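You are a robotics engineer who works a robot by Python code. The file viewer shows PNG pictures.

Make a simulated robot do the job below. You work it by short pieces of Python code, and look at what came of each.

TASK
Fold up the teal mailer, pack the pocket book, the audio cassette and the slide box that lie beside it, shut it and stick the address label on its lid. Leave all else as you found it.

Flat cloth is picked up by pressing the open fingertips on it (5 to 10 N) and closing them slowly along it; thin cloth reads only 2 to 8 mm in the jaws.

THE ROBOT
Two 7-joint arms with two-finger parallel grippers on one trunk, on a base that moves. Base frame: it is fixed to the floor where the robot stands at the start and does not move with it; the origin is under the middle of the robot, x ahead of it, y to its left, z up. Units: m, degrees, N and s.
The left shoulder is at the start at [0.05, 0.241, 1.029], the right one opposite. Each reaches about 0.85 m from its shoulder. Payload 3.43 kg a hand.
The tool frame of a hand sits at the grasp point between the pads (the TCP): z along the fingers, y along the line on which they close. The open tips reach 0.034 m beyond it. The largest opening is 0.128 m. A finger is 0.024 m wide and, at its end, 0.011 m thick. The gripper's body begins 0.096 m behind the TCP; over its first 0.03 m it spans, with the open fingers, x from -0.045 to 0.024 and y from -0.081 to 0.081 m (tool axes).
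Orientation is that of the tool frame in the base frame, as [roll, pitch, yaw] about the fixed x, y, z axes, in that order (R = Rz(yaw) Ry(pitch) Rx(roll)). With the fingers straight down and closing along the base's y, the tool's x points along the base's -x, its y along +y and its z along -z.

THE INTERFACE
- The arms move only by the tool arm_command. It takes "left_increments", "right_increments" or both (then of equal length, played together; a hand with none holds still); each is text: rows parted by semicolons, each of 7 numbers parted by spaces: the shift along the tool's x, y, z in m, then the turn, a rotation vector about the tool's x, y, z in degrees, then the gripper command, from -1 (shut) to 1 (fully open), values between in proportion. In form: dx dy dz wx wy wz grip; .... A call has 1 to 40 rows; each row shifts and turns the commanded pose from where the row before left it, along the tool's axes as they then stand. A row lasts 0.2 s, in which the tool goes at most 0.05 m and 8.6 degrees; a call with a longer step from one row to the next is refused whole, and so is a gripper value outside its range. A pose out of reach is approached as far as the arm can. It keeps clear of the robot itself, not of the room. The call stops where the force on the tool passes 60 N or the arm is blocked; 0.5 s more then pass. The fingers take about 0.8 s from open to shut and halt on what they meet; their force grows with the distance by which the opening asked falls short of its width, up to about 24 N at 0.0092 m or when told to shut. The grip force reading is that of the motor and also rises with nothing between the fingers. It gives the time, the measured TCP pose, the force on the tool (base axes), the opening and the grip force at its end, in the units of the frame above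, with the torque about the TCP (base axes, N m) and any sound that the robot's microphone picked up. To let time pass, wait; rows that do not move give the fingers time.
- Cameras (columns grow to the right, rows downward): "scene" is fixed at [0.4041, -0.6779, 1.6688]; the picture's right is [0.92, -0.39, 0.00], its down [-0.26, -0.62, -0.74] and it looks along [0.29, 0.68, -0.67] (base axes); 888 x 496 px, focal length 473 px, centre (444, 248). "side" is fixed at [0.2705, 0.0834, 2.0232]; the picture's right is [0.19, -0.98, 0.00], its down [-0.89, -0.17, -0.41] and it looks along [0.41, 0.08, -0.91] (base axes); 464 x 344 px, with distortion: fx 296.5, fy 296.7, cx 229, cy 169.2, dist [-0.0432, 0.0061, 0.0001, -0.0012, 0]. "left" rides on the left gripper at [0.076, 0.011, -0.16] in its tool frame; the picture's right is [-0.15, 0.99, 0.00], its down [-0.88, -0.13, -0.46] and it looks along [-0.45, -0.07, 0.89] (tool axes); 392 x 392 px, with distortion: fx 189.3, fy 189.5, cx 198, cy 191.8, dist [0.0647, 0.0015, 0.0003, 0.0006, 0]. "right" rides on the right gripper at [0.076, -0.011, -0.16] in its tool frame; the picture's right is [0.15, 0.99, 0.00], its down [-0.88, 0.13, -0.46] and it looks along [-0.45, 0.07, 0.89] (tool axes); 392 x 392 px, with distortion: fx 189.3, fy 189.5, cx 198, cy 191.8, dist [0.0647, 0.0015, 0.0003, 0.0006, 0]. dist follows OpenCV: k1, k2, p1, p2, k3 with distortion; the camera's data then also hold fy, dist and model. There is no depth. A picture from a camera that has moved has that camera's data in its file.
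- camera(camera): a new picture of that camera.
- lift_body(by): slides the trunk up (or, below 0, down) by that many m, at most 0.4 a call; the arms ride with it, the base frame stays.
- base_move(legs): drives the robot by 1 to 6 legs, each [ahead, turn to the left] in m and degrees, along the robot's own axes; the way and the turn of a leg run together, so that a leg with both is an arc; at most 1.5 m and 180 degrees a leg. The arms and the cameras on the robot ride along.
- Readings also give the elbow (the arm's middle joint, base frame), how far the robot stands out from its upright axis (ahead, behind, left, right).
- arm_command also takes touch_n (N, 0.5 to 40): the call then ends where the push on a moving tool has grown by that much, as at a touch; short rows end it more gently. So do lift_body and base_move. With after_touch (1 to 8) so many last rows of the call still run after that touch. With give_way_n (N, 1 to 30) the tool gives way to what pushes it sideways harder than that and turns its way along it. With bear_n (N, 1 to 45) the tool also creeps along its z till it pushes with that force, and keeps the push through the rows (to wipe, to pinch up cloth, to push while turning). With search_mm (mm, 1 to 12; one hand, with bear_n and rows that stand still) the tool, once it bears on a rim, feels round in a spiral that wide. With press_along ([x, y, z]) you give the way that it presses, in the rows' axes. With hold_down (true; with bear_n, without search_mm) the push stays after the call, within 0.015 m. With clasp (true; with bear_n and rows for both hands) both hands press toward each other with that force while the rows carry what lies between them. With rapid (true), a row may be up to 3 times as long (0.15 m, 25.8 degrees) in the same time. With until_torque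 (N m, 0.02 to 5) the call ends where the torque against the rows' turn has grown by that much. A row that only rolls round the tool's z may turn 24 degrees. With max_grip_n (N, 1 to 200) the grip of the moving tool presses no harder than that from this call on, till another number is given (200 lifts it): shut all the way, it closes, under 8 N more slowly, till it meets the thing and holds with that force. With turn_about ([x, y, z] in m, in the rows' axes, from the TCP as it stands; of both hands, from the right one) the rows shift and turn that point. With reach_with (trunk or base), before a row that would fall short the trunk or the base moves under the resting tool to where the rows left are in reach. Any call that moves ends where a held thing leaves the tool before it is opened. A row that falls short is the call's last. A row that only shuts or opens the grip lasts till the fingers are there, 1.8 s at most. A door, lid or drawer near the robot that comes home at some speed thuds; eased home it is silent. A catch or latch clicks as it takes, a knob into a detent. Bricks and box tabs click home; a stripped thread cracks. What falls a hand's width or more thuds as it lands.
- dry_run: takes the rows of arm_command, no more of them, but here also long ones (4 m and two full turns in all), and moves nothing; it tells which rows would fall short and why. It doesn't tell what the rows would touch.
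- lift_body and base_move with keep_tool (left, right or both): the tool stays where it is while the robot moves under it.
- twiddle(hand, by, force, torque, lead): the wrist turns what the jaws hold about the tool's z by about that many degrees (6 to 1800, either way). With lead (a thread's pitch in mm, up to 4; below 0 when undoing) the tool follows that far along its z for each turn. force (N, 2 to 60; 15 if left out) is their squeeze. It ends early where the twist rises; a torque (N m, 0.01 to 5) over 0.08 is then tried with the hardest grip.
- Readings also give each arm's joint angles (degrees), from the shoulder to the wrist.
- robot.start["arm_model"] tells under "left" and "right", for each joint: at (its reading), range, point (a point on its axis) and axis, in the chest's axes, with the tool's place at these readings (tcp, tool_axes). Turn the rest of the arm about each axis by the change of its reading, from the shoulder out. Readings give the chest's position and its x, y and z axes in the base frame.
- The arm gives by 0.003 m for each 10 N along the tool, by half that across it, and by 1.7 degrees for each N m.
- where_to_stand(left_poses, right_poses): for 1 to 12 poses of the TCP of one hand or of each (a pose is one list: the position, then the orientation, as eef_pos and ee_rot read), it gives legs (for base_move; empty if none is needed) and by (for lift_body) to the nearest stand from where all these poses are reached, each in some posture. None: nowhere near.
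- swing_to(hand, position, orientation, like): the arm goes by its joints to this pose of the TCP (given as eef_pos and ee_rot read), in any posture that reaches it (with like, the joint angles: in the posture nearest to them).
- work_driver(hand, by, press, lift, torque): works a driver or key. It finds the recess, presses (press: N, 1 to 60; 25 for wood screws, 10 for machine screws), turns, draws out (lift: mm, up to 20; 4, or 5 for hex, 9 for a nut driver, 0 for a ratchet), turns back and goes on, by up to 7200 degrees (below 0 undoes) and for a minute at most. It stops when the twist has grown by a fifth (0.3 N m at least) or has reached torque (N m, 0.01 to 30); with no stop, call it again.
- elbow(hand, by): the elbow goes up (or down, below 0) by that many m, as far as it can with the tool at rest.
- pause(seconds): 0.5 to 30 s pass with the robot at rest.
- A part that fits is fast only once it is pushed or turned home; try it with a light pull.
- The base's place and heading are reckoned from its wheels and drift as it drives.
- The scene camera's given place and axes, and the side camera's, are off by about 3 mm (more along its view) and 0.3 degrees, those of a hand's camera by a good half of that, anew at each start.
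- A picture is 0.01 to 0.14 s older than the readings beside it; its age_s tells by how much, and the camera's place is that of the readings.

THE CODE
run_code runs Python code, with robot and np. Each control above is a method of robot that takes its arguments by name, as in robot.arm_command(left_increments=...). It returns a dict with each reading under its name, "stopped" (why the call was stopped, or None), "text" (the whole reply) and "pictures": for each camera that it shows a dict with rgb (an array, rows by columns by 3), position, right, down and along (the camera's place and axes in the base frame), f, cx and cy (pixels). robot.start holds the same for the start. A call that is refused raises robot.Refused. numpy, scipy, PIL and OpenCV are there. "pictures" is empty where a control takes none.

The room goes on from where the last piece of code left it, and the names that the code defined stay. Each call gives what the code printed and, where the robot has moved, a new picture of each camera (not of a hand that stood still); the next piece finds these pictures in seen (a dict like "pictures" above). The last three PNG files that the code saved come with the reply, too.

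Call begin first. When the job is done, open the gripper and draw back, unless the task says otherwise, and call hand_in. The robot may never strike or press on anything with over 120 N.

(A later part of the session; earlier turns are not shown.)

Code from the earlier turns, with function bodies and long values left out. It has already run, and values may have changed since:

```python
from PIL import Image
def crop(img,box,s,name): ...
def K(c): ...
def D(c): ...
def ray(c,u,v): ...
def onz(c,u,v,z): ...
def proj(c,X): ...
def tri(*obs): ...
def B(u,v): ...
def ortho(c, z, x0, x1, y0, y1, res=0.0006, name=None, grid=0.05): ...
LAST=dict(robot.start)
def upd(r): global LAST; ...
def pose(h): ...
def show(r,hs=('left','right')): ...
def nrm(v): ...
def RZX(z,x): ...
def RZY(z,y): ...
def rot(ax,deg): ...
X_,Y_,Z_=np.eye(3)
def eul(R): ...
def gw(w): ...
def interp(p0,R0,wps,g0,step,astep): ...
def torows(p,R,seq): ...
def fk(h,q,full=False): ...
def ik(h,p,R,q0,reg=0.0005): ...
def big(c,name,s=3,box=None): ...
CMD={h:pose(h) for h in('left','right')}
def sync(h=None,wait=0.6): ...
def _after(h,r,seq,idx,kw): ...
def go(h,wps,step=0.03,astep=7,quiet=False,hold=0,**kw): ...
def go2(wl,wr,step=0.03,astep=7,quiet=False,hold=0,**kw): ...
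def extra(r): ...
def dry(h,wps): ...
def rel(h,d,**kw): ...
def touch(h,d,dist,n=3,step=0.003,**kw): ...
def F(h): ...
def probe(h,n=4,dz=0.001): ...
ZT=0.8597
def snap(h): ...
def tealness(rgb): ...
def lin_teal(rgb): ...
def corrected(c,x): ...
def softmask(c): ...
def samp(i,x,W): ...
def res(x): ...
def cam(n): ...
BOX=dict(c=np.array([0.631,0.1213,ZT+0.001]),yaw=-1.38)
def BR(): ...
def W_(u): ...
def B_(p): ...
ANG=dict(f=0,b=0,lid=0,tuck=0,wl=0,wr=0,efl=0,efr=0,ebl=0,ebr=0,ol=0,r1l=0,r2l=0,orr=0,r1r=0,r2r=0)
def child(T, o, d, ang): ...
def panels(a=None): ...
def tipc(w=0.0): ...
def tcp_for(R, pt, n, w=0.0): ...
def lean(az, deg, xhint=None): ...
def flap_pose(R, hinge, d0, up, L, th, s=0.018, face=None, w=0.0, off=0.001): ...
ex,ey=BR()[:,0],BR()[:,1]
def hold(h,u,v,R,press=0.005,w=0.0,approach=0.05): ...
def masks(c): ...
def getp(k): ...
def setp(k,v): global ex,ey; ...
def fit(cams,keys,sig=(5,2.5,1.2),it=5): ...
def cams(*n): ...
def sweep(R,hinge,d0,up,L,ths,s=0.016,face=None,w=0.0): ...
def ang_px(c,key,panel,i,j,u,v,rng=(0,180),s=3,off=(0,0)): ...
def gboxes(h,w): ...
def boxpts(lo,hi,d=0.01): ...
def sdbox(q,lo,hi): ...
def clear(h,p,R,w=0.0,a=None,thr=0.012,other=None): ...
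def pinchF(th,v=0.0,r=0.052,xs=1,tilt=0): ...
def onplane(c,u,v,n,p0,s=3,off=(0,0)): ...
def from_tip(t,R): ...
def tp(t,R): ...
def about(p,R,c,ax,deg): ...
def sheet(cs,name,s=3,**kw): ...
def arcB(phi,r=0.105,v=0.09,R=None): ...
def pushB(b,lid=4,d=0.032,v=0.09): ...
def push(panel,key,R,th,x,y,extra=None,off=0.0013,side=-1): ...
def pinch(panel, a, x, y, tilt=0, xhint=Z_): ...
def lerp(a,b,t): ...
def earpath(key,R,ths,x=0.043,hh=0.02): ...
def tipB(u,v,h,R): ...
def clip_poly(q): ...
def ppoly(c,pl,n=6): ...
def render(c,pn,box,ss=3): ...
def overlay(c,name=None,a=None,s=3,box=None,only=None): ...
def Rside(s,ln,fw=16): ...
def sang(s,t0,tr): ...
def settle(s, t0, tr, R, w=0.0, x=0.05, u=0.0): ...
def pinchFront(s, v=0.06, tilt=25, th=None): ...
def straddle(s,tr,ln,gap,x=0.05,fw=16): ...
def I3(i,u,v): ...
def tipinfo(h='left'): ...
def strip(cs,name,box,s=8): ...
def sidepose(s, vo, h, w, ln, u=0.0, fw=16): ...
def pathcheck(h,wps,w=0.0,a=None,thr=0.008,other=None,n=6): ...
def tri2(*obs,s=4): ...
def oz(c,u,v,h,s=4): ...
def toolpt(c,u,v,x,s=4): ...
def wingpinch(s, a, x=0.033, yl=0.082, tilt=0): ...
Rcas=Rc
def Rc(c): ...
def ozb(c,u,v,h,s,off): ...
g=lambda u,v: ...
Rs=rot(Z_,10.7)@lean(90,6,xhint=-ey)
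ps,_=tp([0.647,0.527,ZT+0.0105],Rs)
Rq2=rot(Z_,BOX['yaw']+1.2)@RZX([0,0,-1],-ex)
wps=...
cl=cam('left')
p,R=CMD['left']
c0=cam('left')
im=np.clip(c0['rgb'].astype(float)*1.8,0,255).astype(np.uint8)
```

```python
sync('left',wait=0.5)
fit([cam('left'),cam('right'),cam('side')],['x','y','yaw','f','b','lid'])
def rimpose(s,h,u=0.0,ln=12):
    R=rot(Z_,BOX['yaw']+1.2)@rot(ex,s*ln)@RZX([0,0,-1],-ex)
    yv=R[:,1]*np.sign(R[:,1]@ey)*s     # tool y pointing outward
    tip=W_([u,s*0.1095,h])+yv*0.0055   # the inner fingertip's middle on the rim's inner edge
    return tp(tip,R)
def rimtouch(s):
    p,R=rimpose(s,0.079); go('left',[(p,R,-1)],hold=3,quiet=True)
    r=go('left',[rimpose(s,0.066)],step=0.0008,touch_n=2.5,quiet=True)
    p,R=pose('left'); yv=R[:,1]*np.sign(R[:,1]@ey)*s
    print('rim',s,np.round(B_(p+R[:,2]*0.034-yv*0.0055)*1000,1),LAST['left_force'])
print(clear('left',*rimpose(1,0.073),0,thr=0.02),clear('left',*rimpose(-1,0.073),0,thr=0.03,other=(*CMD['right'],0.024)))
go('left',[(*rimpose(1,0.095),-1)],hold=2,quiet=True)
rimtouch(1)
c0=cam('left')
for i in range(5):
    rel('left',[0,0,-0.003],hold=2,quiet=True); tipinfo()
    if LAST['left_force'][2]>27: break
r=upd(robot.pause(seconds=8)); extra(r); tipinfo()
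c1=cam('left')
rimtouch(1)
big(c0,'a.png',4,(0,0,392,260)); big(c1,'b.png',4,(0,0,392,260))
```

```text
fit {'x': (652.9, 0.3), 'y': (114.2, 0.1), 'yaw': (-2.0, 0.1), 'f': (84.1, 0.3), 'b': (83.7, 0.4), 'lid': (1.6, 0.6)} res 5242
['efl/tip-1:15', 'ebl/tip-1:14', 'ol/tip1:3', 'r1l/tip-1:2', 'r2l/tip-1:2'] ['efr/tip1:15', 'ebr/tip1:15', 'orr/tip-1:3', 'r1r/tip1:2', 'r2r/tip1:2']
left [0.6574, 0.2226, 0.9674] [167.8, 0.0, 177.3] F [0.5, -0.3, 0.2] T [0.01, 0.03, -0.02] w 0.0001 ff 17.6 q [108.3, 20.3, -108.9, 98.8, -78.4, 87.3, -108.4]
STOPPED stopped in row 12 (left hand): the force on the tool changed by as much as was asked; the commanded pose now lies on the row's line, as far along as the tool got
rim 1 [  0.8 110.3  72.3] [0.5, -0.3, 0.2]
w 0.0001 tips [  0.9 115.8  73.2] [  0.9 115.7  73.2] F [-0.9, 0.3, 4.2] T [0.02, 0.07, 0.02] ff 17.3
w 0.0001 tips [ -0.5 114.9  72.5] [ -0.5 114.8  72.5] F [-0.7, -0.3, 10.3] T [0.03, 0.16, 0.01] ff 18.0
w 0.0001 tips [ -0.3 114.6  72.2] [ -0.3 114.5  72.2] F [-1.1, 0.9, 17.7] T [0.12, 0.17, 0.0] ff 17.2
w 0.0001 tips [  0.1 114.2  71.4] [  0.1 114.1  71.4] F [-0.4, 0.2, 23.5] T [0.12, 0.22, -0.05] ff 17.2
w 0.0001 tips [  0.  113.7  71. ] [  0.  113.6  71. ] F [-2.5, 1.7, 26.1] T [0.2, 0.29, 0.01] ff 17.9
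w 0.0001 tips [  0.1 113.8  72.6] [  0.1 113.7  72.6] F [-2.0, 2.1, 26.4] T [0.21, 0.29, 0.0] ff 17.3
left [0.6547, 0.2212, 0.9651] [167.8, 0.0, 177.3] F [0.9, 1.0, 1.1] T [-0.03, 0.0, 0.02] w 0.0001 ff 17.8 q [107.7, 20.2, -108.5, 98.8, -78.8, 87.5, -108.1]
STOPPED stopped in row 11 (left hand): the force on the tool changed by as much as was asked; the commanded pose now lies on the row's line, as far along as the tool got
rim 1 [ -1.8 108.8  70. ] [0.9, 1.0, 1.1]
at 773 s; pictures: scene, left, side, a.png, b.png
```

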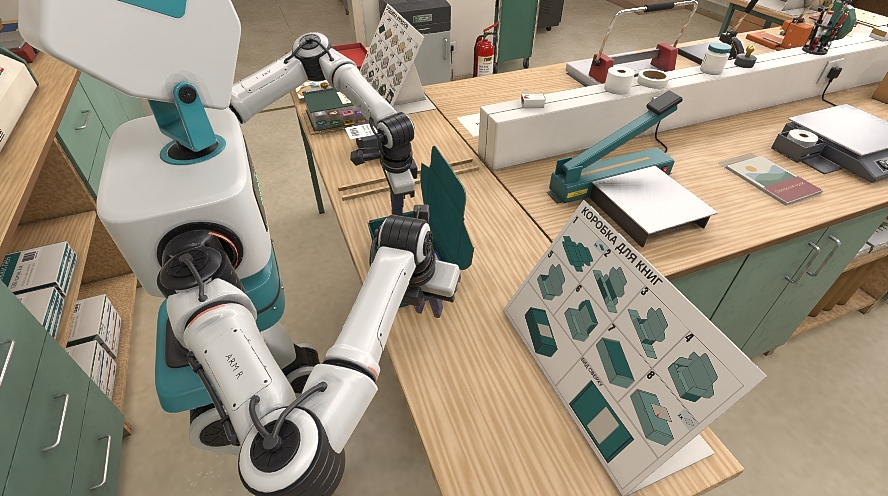

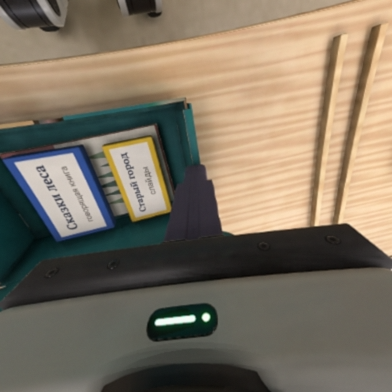

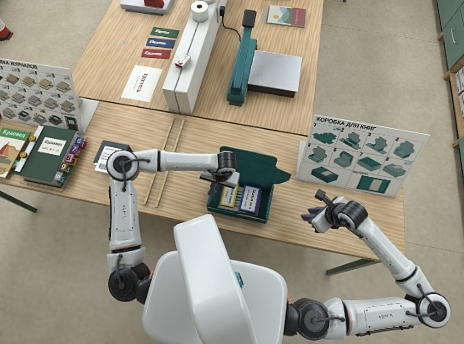

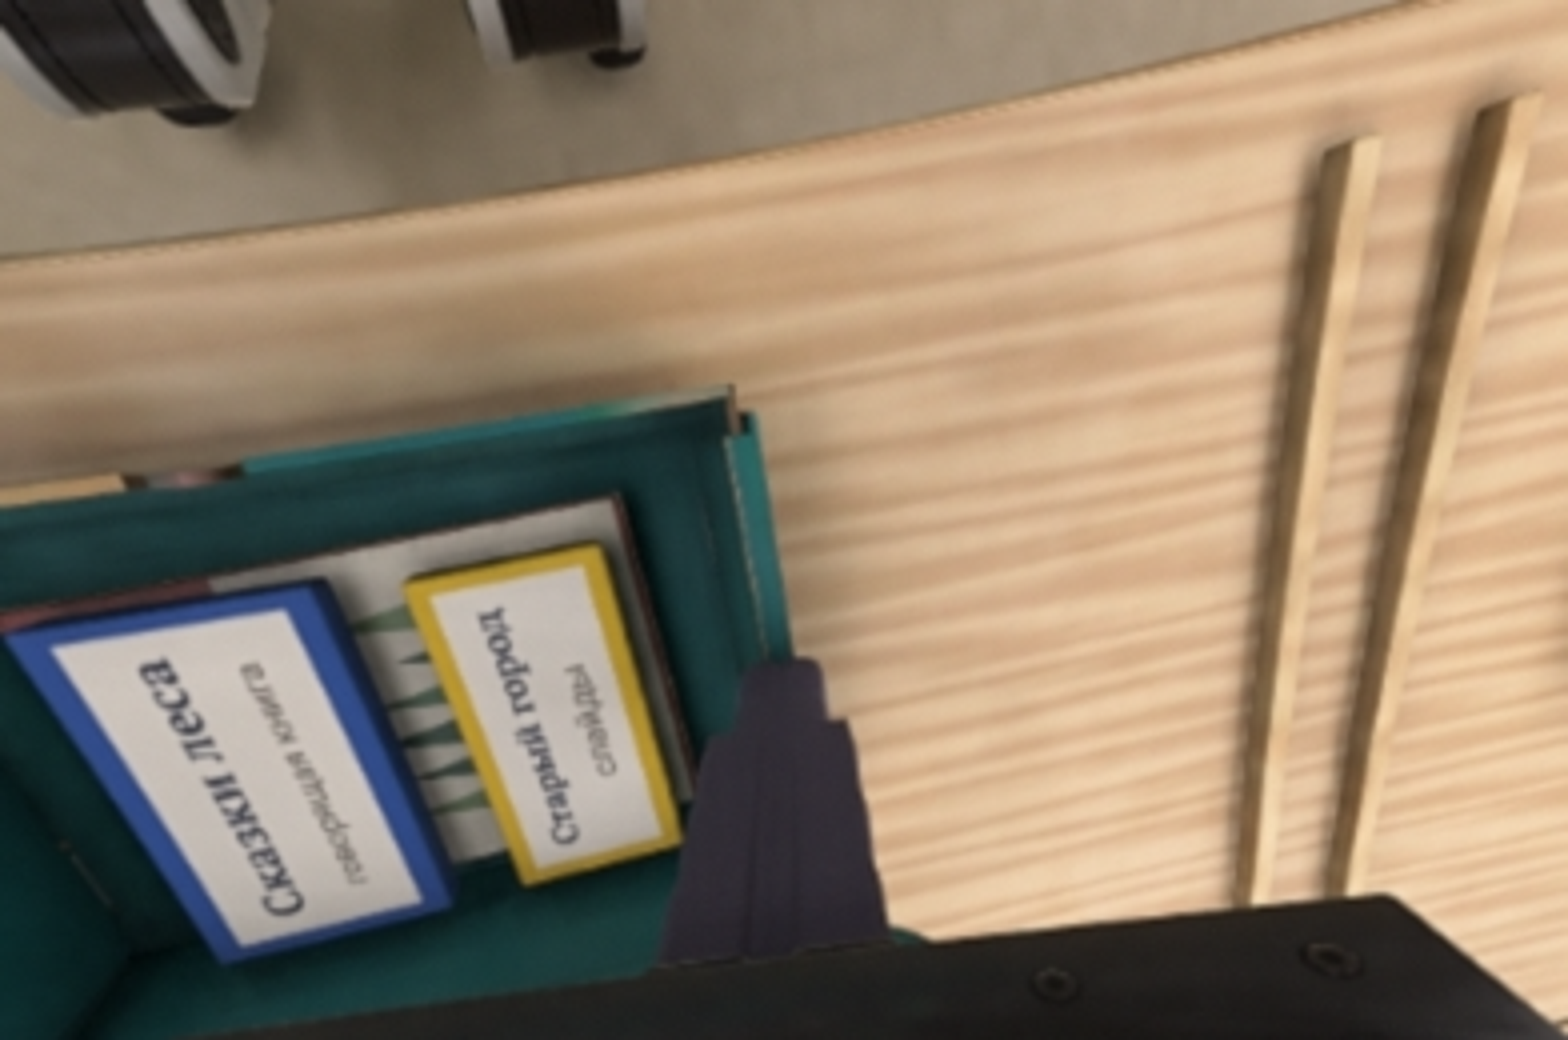

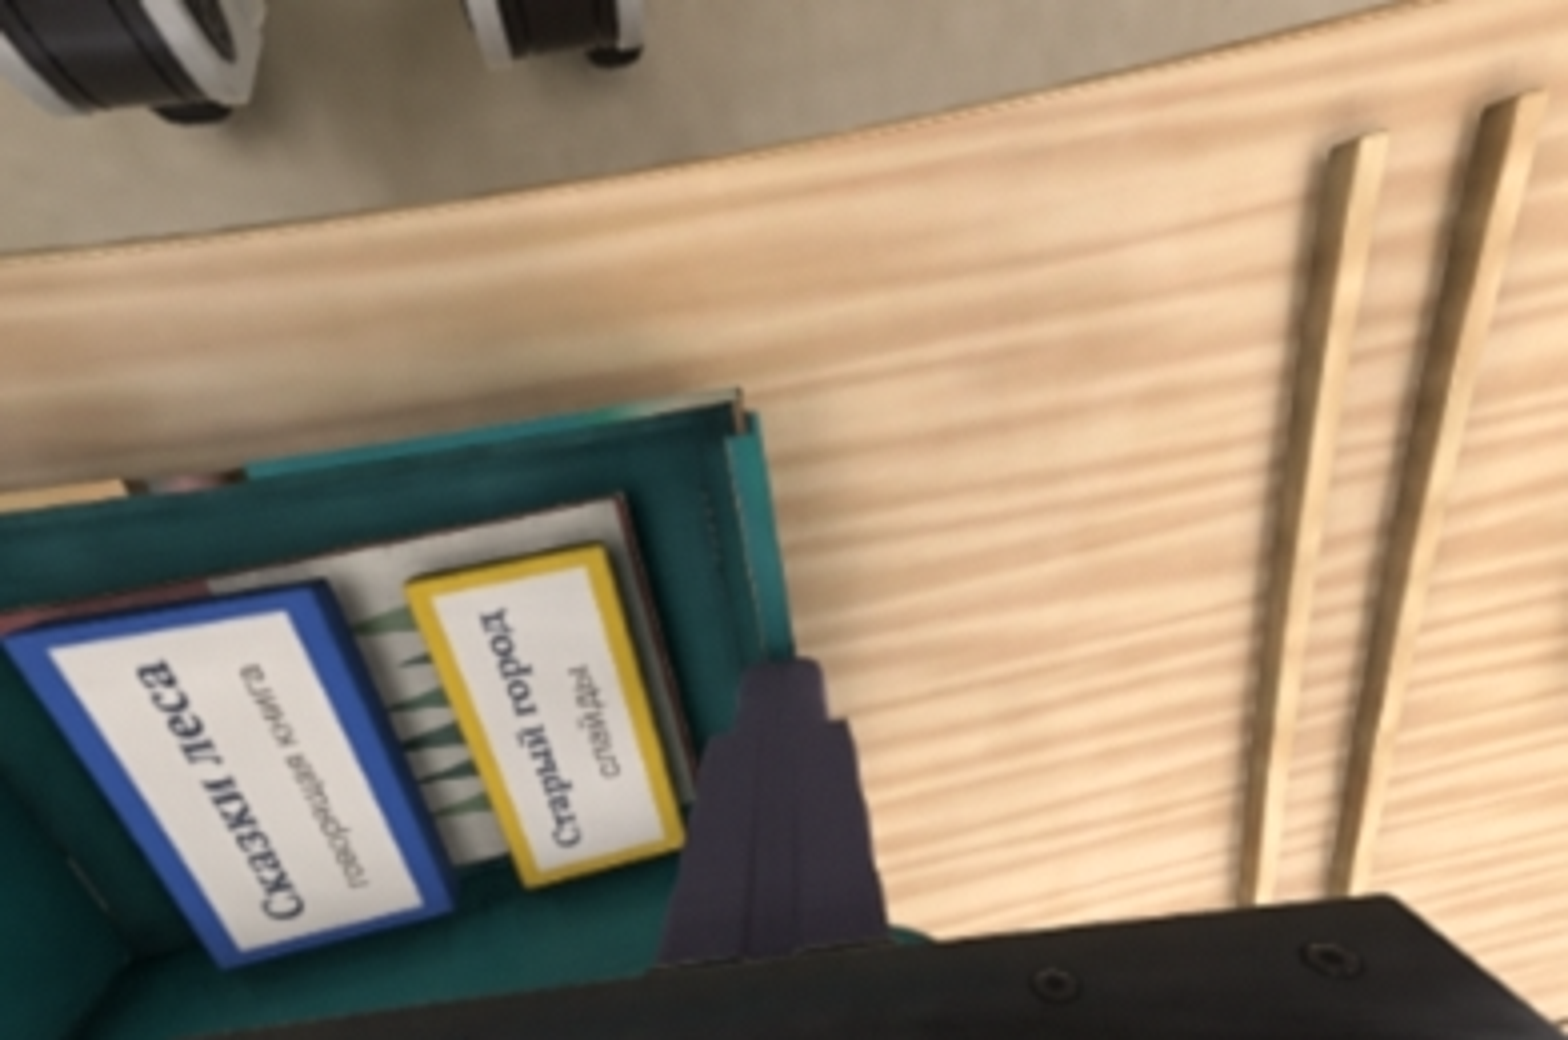

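```python
rel('left',[0,0,0.025],quiet=True)
wps=[rimpose(-1,0.097)]
print(pathcheck('left',wps,0,thr=0.015,other=(*CMD['right'],0.024))); dry('left',wps)
go('left',wps,hold=2,quiet=True)
rimtouch(-1)
c0=cam('right')
for i in range(5):
    rel('left',[0,0,-0.003],hold=2,quiet=True); tipinfo()
    if LAST['left_force'][2]>25: break
r=upd(robot.pause(seconds=8)); extra(r); tipinfo()
c1=cam('right')
rimtouch(-1)
rel('left',[0,0,0.028],quiet=True)
go('left',[tipB(0.0,0.0,0.10,Rq2)],hold=2,quiet=True)
c2=cam('left')
im=np.clip(c2['rgb'].astype(float)*2,0,255).astype(np.uint8)
Image.fromarray(im).crop((70,50,340,240)).resize((270*6,190*6),Image.BICUBIC).save('a.png')
```

```text
{}
DRY left 3 every row is in reach
left [0.6505, 0.0064, 0.9667] [-167.7, 0.0, 177.1] F [-0.3, 0.4, 0.6] T [-0.04, -0.02, 0.0] w 0.0001 ff 17.4 q [99.1, 1.5, -98.4, 81.6, -76.7, 71.4, -104.6]
STOPPED stopped in row 14 (left hand): the force on the tool changed by as much as was asked; the commanded pose now lies on the row's line, as far along as the tool got
rim -1 [   1.3 -109.7   71.6] [-0.3, 0.4, 0.6]
w 0.0001 tips [   1.3 -115.2   72.5] [   1.3 -115.2   72.5] F [0.3, 1.5, 6.9] T [0.02, 0.01, -0.05] ff 17.3
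w 0.0001 tips [   1.3 -115.1   72.4] [   1.3 -115.2   72.4] F [-0.8, 2.5, 9.5] T [0.01, 0.03, -0.02] ff 17.0
w 0.0001 tips [   0.9 -115.9   71.8] [   0.9 -116.    71.8] F [-1.6, 2.4, 14.9] T [0.02, 0.07, -0.05] ff 17.6
w 0.0001 tips [   0.8 -115.3   71.6] [   0.8 -115.4   71.6] F [-0.7, 3.5, 19.5] T [-0.03, 0.07, -0.02] ff 17.6
w 0.0001 tips [   1.4 -114.4   71.3] [   1.3 -114.5   71.4] F [-2.0, 4.7, 24.0] T [0.02, 0.08, -0.01] ff 17.8
w 0.0001 tips [   1.5 -114.5   71.2] [   1.5 -114.6   71.2] F [-1.8, 3.6, 22.3] T [0.01, 0.11, -0.02] ff 17.1
left [0.6479, 0.0077, 0.9645] [-167.9, -0.1, 177.3] F [0.7, -0.1, 0.2] T [0.01, 0.0, -0.02] w 0.0001 ff 17.6 q [98.8, 1.6, -98.3, 82.0, -77.1, 71.6, -104.2]
STOPPED stopped in row 15 (left hand): the force on the tool changed by as much as was asked; the commanded pose now lies on the row's line, as far along as the tool got
rim -1 [  -1.4 -108.4   69.4] [0.7, -0.1, 0.2]
at 798 s; pictures: scene, left, side, a.png
```

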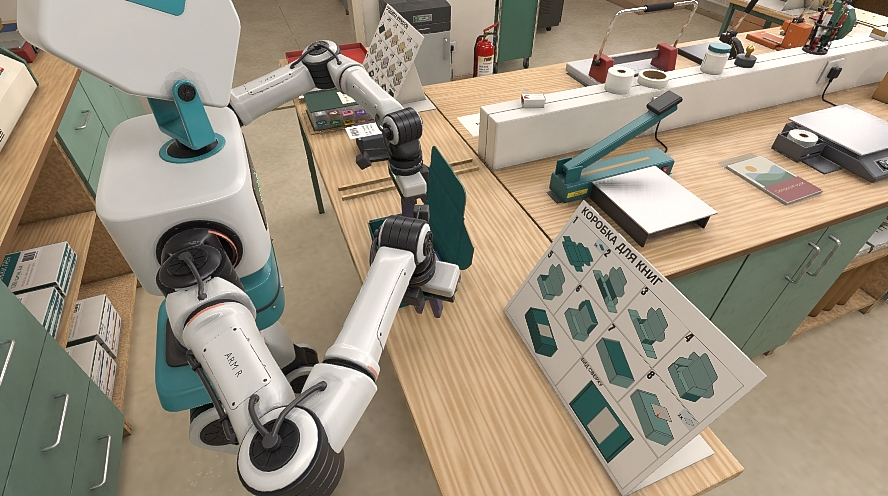

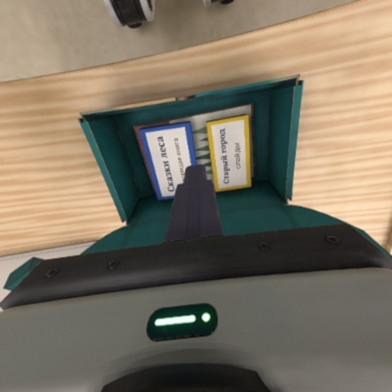

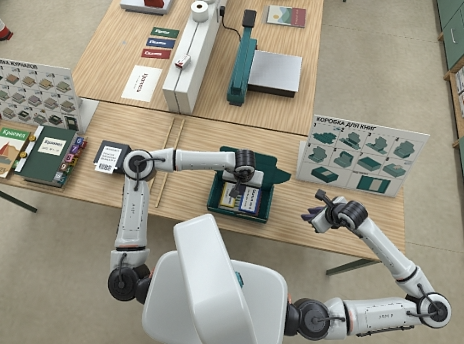

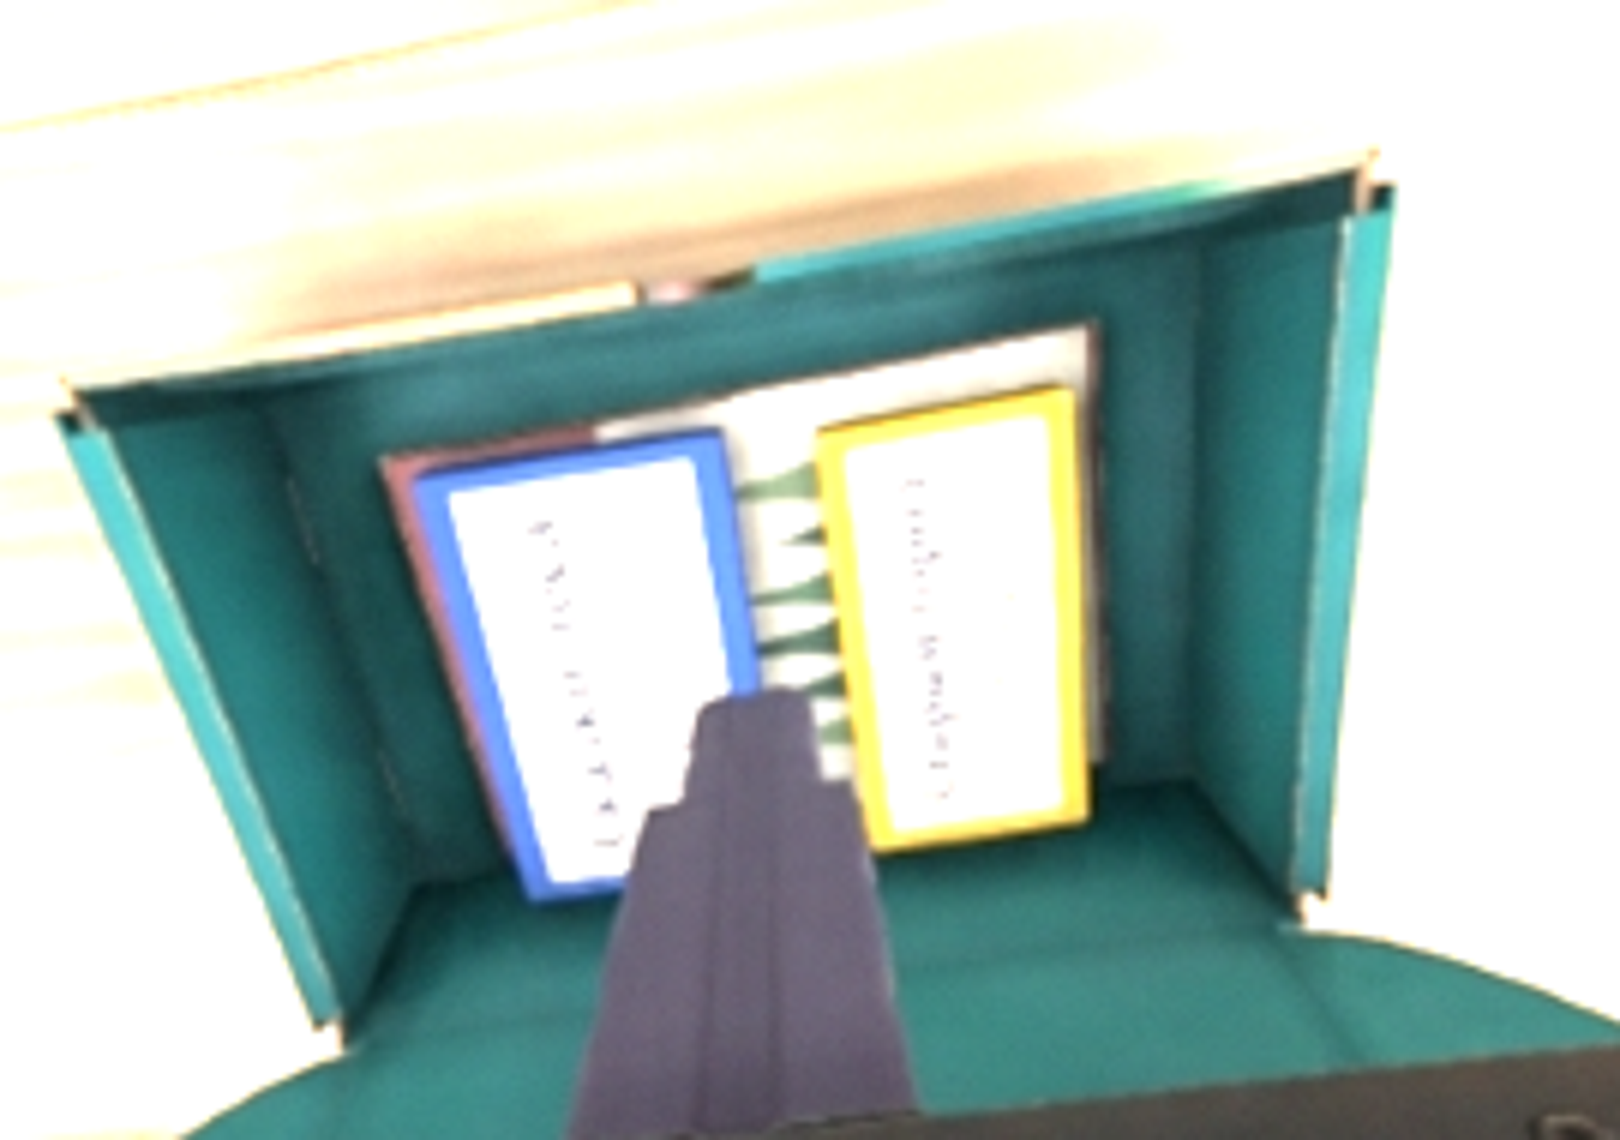

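```python
sync(wait=0.5)
fit([cam('left'),cam('right'),cam('side'),cam('scene')],['x','y','yaw','f','b','lid','wl','wr'])
XW=0.034; YW=0.080
L0=wingpinch(1,{},XW,YW); R0=wingpinch(-1,{},XW,YW)
wl_=[tipB(-0.03,0.17,0.16,Rq2),(tipB(-0.01,0.2,0.215,L0[1])),(L0[0]-L0[1][:,2]*0.055,L0[1],gw(0.03))]
wr_=[(np.array([0.65,-0.08,1.11]),R0[1]),(R0[0]-R0[1][:,2]*0.055,R0[1],gw(0.03))]
print(pathcheck('left',wl_,0.03,thr=0.015),pathcheck('right',wr_,0.03,thr=0.015))
dry('left',wl_+[L0]+[wingpinch(1,dict(wl=t),XW,YW) for t in range(20,125,20)])
dry('right',wr_+[R0]+[wingpinch(-1,dict(wr=t),XW,YW) for t in range(20,125,20)])
for tl_,tr_ in[(0,0),(60,0),(90,0),(122,0),(90,60),(90,122)]:
    a=dict(wl=tl_,wr=tr_); l=wingpinch(1,a,XW,YW); r_=wingpinch(-1,a,XW,YW)
    print(tl_,tr_,clear('left',*l,0.003,a,0.025,other=(*r_,0.003)),clear('right',*r_,0.003,a,0.015))
```

```text
fit {'x': (652.6, 0.3), 'y': (113.2, 0.1), 'yaw': (-1.7, 0.1), 'f': (85.0, 0.3), 'b': (85.4, 0.3), 'lid': (0.2, 0.4), 'wl': (-4.8, 0.8), 'wr': (2.2, 0.5)} res 5527
{} {}
DRY left 15 every row is in reach
DRY right 10 every row is in reach
0 0 ['lid/fin1:19', 'tuck/body:21', 'wl/tip1:1'] ['wr/tip-1:1']
60 0 ['lid/fin1:19', 'tuck/body:18', 'wl/tip-1:1'] ['wr/tip-1:1']
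90 0 ['lid/fin1:19', 'tuck/body:12', 'wl/tip1:1'] ['wr/tip-1:1']
122 0 ['lid/fin1:7', 'tuck/fin1:7', 'wl/tip-1:1'] ['wr/tip-1:1']
90 60 ['lid/fin1:19', 'tuck/body:12', 'wl/tip1:1'] ['wr/tip-1:1']
90 122 ['lid/fin1:19', 'tuck/body:12', 'wl/tip1:1', 'otherhand/body:19'] ['lid/fin-1:7', 'tuck/fin-1:7', 'wr/tip1:1']
at 799 s; pictures: scene, side
```

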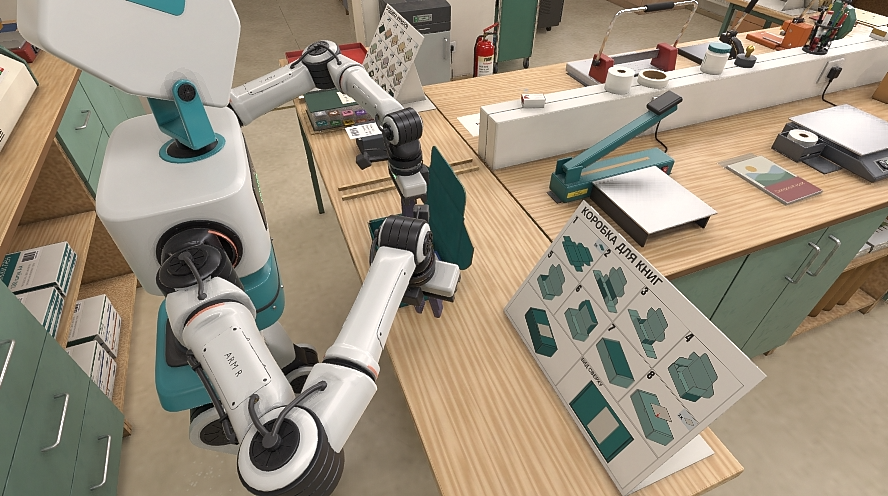

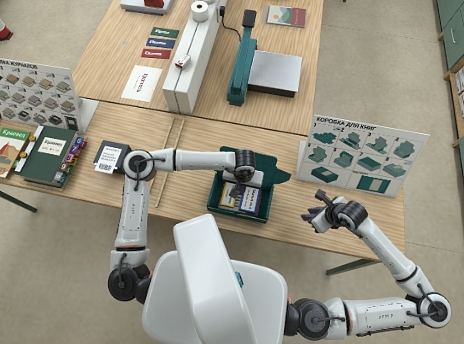

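```python
ANG.update(wl=0,wr=0); XW=0.037; YW=0.083
L0=wingpinch(1,{},XW,YW); R0=wingpinch(-1,{},XW,YW)
wl_[-1]=(L0[0]-L0[1][:,2]*0.052,L0[1],gw(0.03)); wr_[-1]=(R0[0]-R0[1][:,2]*0.052,R0[1],gw(0.03))
go('left',wl_,hold=2); go('right',wr_,hold=3)
sync(wait=0.5)
cl=cam('left'); cr=cam('right')
fit([cl,cr,cam('side'),cam('scene')],['x','y','yaw','f','b','lid','tuck'])
overlay(cl,'a.png',s=4); overlay(cr,'b.png',s=4)
```

```text
left [0.7457, 0.2547, 1.0982] [175.3, 0.3, -91.9] F [0.1, -1.2, -0.4] T [0.01, 0.02, 0.01] w 0.0301 ff 0.1 q [115.9, 20.5, -106.4, 67.5, -62.2, 97.0, -47.4]
right [0.7358, -0.0327, 1.0965] [-175.6, 0.1, 88.1] F [-0.7, 0.9, -0.1] T [0.0, -0.03, 0.01] w 0.0298 ff 0.1 q [106.8, 25.3, -89.8, 72.4, -74.1, 104.5, -38.9]
fit {'x': (654.3, 0.2), 'y': (113.9, 0.2), 'yaw': (-2.5, 0.1), 'f': (84.5, 0.2), 'b': (84.9, 0.1), 'lid': (2.0, 0.1), 'tuck': (-2.9, 0.2)} res 5928
at 807 s; pictures: scene, right, left, side, a.png, b.png
```

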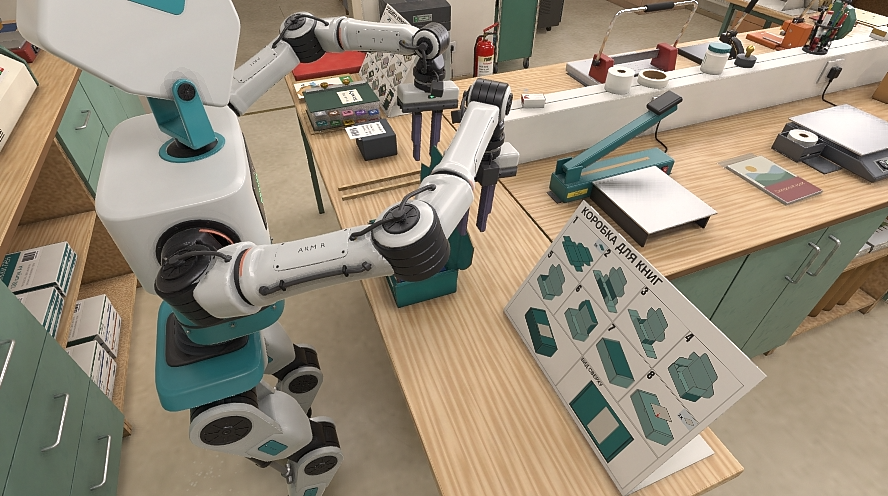

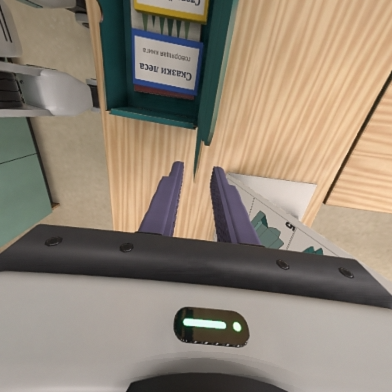

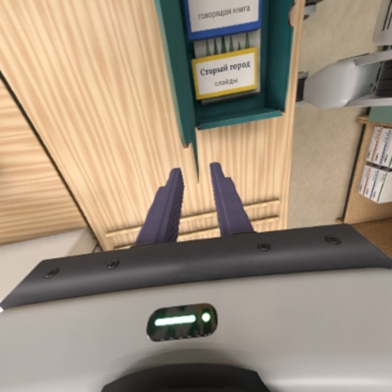

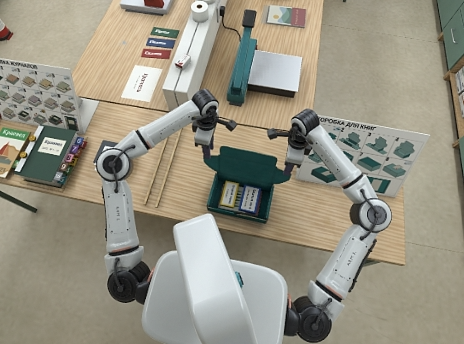

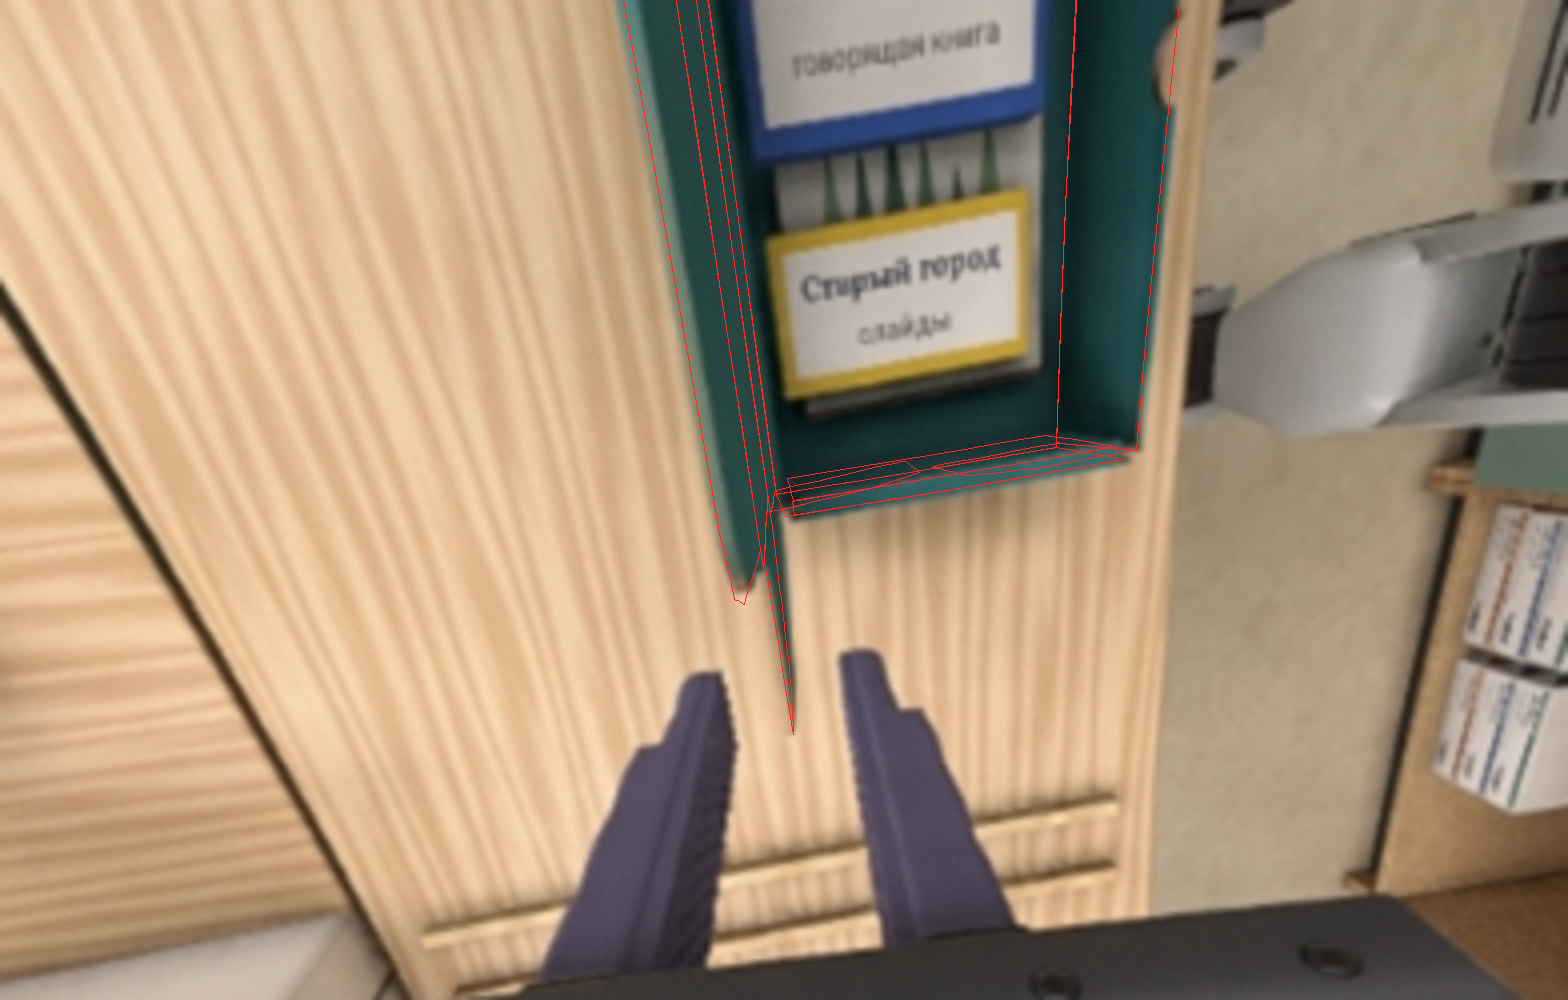

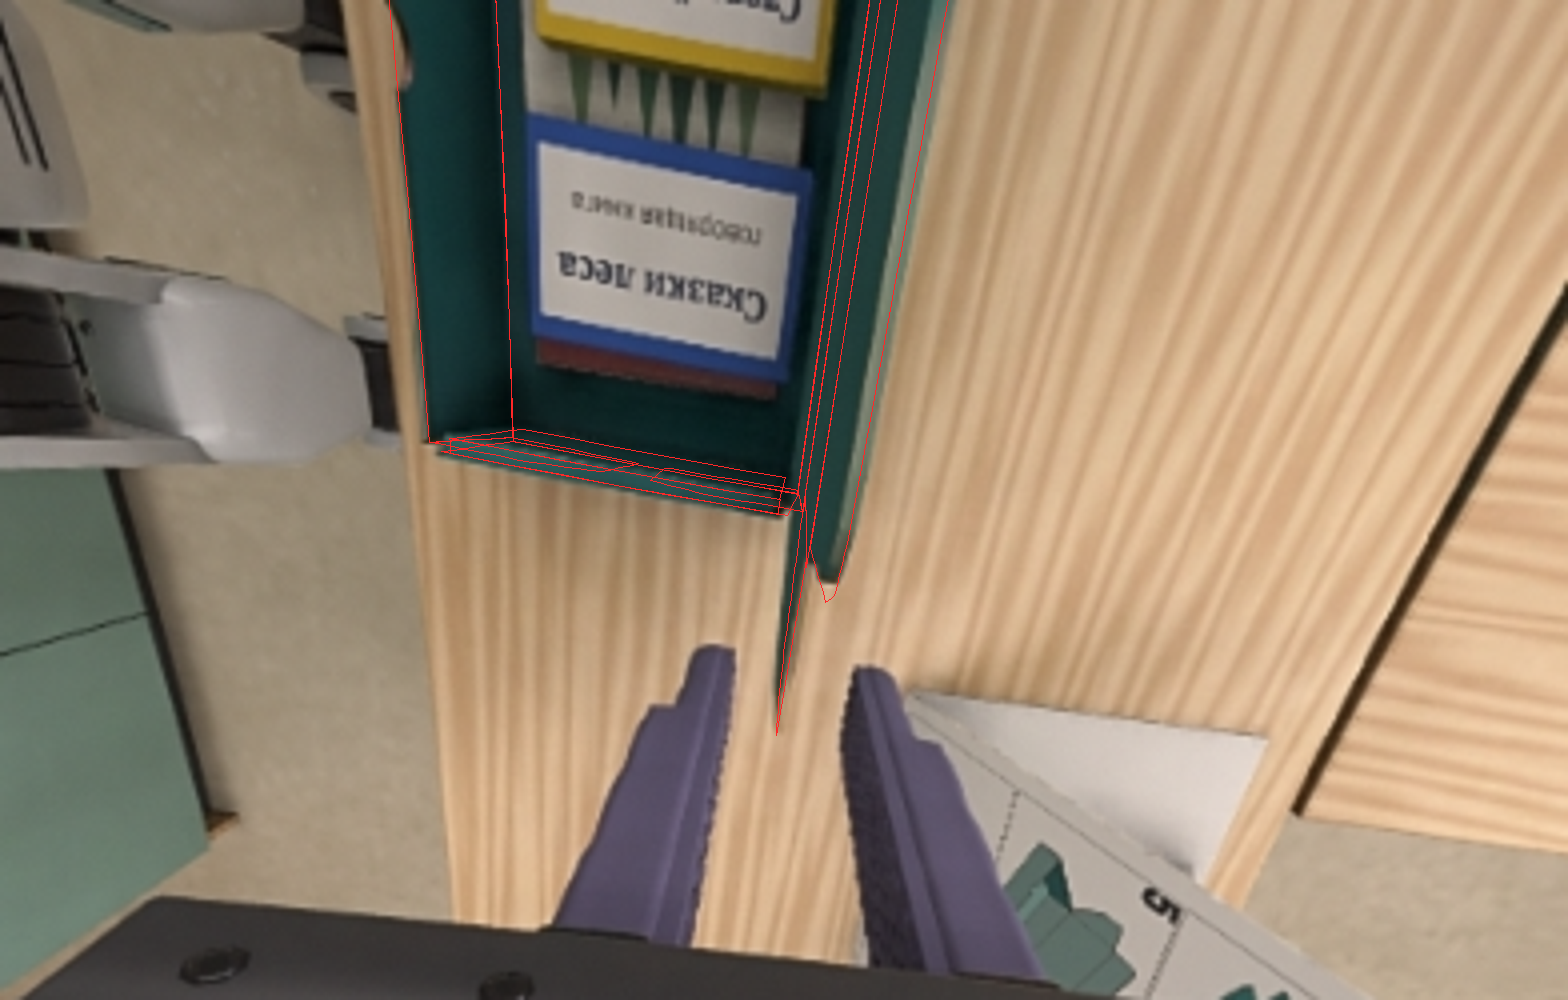

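```python
ANG['tuck']=-1
L0=wingpinch(1,{},XW,YW); R0=wingpinch(-1,{},XW,YW)
go2([L0],[R0],step=0.01,hold=2,quiet=True)
go2([(*L0,gw(0.008))],[(*R0,gw(0.008))],hold=2,quiet=True)
go2([(*L0,-1)],[(*R0,-1)],hold=3)
ts=list(range(6,61,6))
go2([wingpinch(1,dict(wl=t),XW,YW) for t in ts],[wingpinch(-1,dict(wr=t),XW,YW) for t in ts],hold=2)
ANG.update(wl=60,wr=60)
overlay(cam('left'),'a.png',s=3); overlay(cam('right'),'b.png',s=3)
```

```text
left [0.7417, 0.2527, 1.0464] [176.5, -0.1, -92.5] F [0.0, 1.1, -0.4] T [0.01, 0.04, -0.06] w 0.0019 ff 24.0 q [112.8, 23.4, -109.1, 75.2, -64.9, 88.9, -44.9]
right [0.7302, -0.0354, 1.0502] [-176.8, 0.1, 87.6] F [-1.1, -0.3, 0.7] T [0.02, 0.18, 0.01] w 0.0019 ff 23.6 q [102.8, 28.5, -91.2, 79.7, -77.3, 98.8, -35.6]
left [0.71, 0.2369, 1.0467] [178.6, 2.4, -31.9] F [0.5, 3.9, 1.7] T [-0.02, -0.11, 0.05] w 0.0019 ff 24.5 q [119.6, 23.2, -115.6, 84.4, -59.3, 83.0, 20.6]
right [0.6989, -0.0133, 1.0527] [-178.6, 2.7, 27.2] F [-0.7, -3.0, 2.6] T [-0.07, 0.07, 0.02] w 0.0019 ff 23.6 q [107.4, 29.1, -95.9, 87.7, -72.4, 94.8, 31.2]
at 814 s; pictures: scene, right, left, side, a.png, b.png
```

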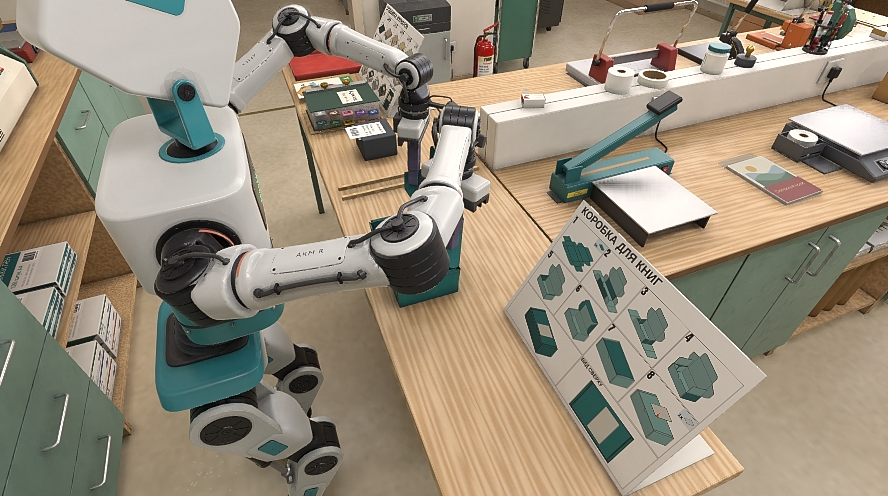

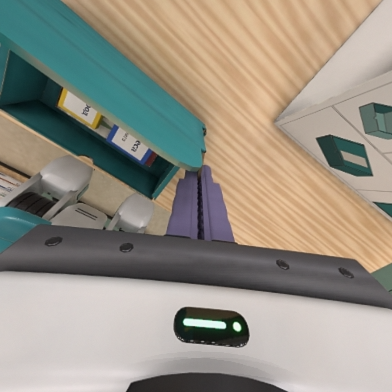

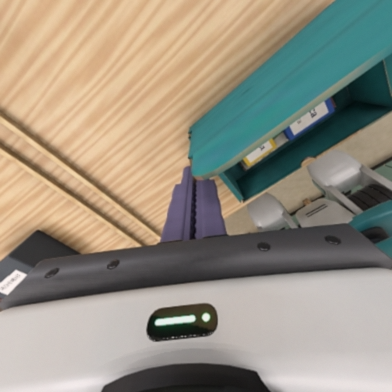

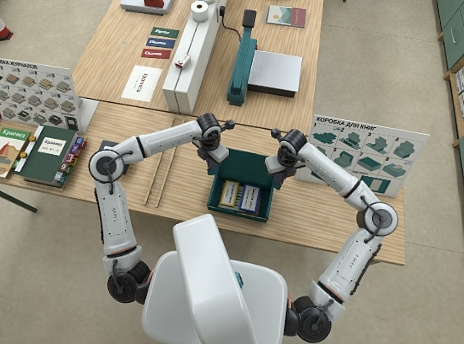

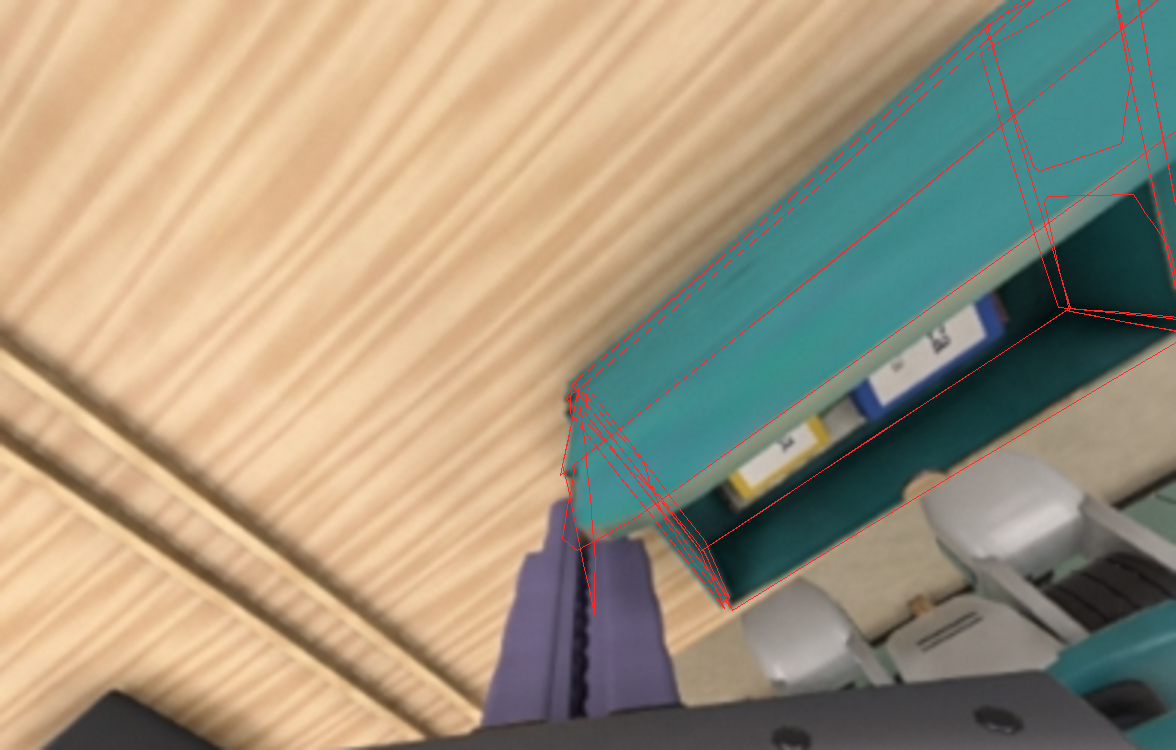

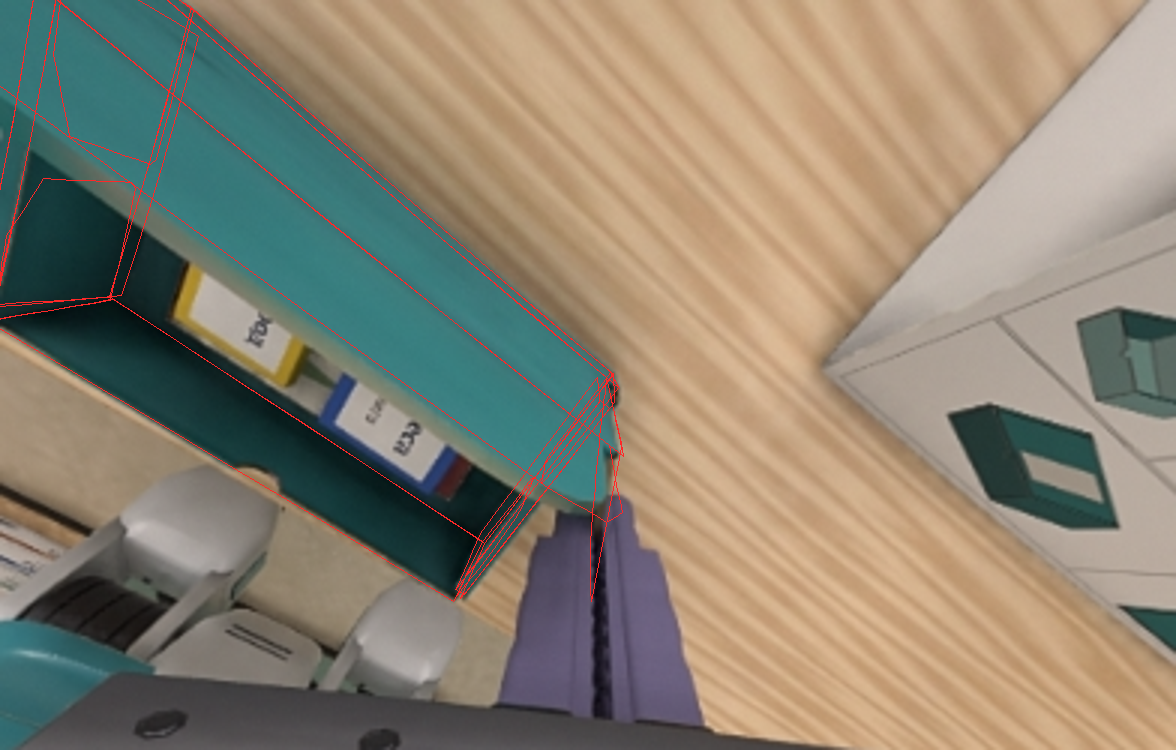

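```python
def wp_(s,t):
    p,R=wingpinch(s,{('wl' if s>0 else 'wr'):t},XW,YW); return p+s*ey*0.001*min(1,t/90)+Z_*0.0005,R
r=go('left',[wp_(1,t) for t in range(66,121,6)],hold=13); show(r,('right',))
r=go('left',[wp_(1,t) for t in (114,108,102,96,91)],hold=1)
ANG['wl']=91
r=go('right',[wp_(-1,t) for t in range(66,121,6)],hold=13); show(r,('left',))
r=go('right',[wp_(-1,t) for t in (114,108,102,96,91)],hold=1)
ANG['wr']=91
go2([(*CMD['left'],gw(0.03))],[(*CMD['right'],gw(0.03))],hold=4)
pl,Rl=CMD['left']; pr,Rr=CMD['right']
go2([(pl-Rl[:,2]*0.06,Rl)],[(pr-Rr[:,2]*0.06,Rr)],hold=2,quiet=True)
cl=cam('left'); cr=cam('right')
overlay(cl,'a.png',s=4); overlay(cr,'b.png',s=4); overlay(cam('side'),'c.png')
```

```text
left [0.7077, 0.2009, 1.0473] [-178.5, 2.4, 28.1] F [1.1, 2.7, -0.6] T [0.08, -0.01, 0.02] w 0.0019 ff 23.8 q [124.6, 15.0, -123.5, 81.7, -50.2, 77.4, 79.3]
right [0.6989, -0.0131, 1.0527] [-178.5, 2.6, 27.3] F [-1.8, -3.7, 2.9] T [-0.07, 0.04, -0.01] w 0.0019 ff 24.3 q [107.4, 29.1, -95.8, 87.8, -72.4, 94.8, 31.2]
left [0.704, 0.2176, 1.0477] [-179.9, 2.8, -1.1] F [0.0, 1.1, -0.6] T [0.03, -0.11, 0.02] w 0.0019 ff 24.0 q [122.9, 19.5, -120.0, 84.5, -54.5, 79.4, 51.4]
right [0.7004, 0.0233, 1.0513] [178.5, 2.8, -32.3] F [-0.4, 3.1, 0.4] T [-0.01, 0.05, 0.18] w 0.0019 ff 23.9 q [111.1, 22.6, -101.5, 84.1, -67.6, 90.5, 91.5]
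left [0.7041, 0.2176, 1.0478] [179.9, 3.0, -1.6] F [0.9, -3.4, -0.2] T [0.1, -0.04, -0.1] w 0.0019 ff 24.0 q [122.8, 19.4, -119.9, 84.3, -54.4, 79.6, 51.0]
right [0.697, 0.0055, 1.0517] [179.8, 3.1, -3.4] F [0.1, 2.0, 0.5] T [0.04, -0.04, 0.13] w 0.0019 ff 24.2 q [109.3, 26.1, -98.4, 86.8, -70.1, 92.8, 62.9]
left [0.7035, 0.2185, 1.0493] [179.9, 3.0, -1.0] F [-0.4, 0.0, -0.1] T [0.03, -0.03, 0.0] w 0.0301 ff 0.1 q [122.8, 19.6, -120.0, 84.4, -54.4, 79.5, 51.5]
right [0.6962, 0.0053, 1.0517] [179.8, 3.1, -3.4] F [0.1, -1.2, -0.6] T [0.01, -0.03, 0.03] w 0.0304 ff 0.1 q [109.3, 26.3, -98.4, 87.0, -70.1, 92.8, 62.9]
at 829 s; pictures: scene, right, left, side, a.png, b.png, c.png
```

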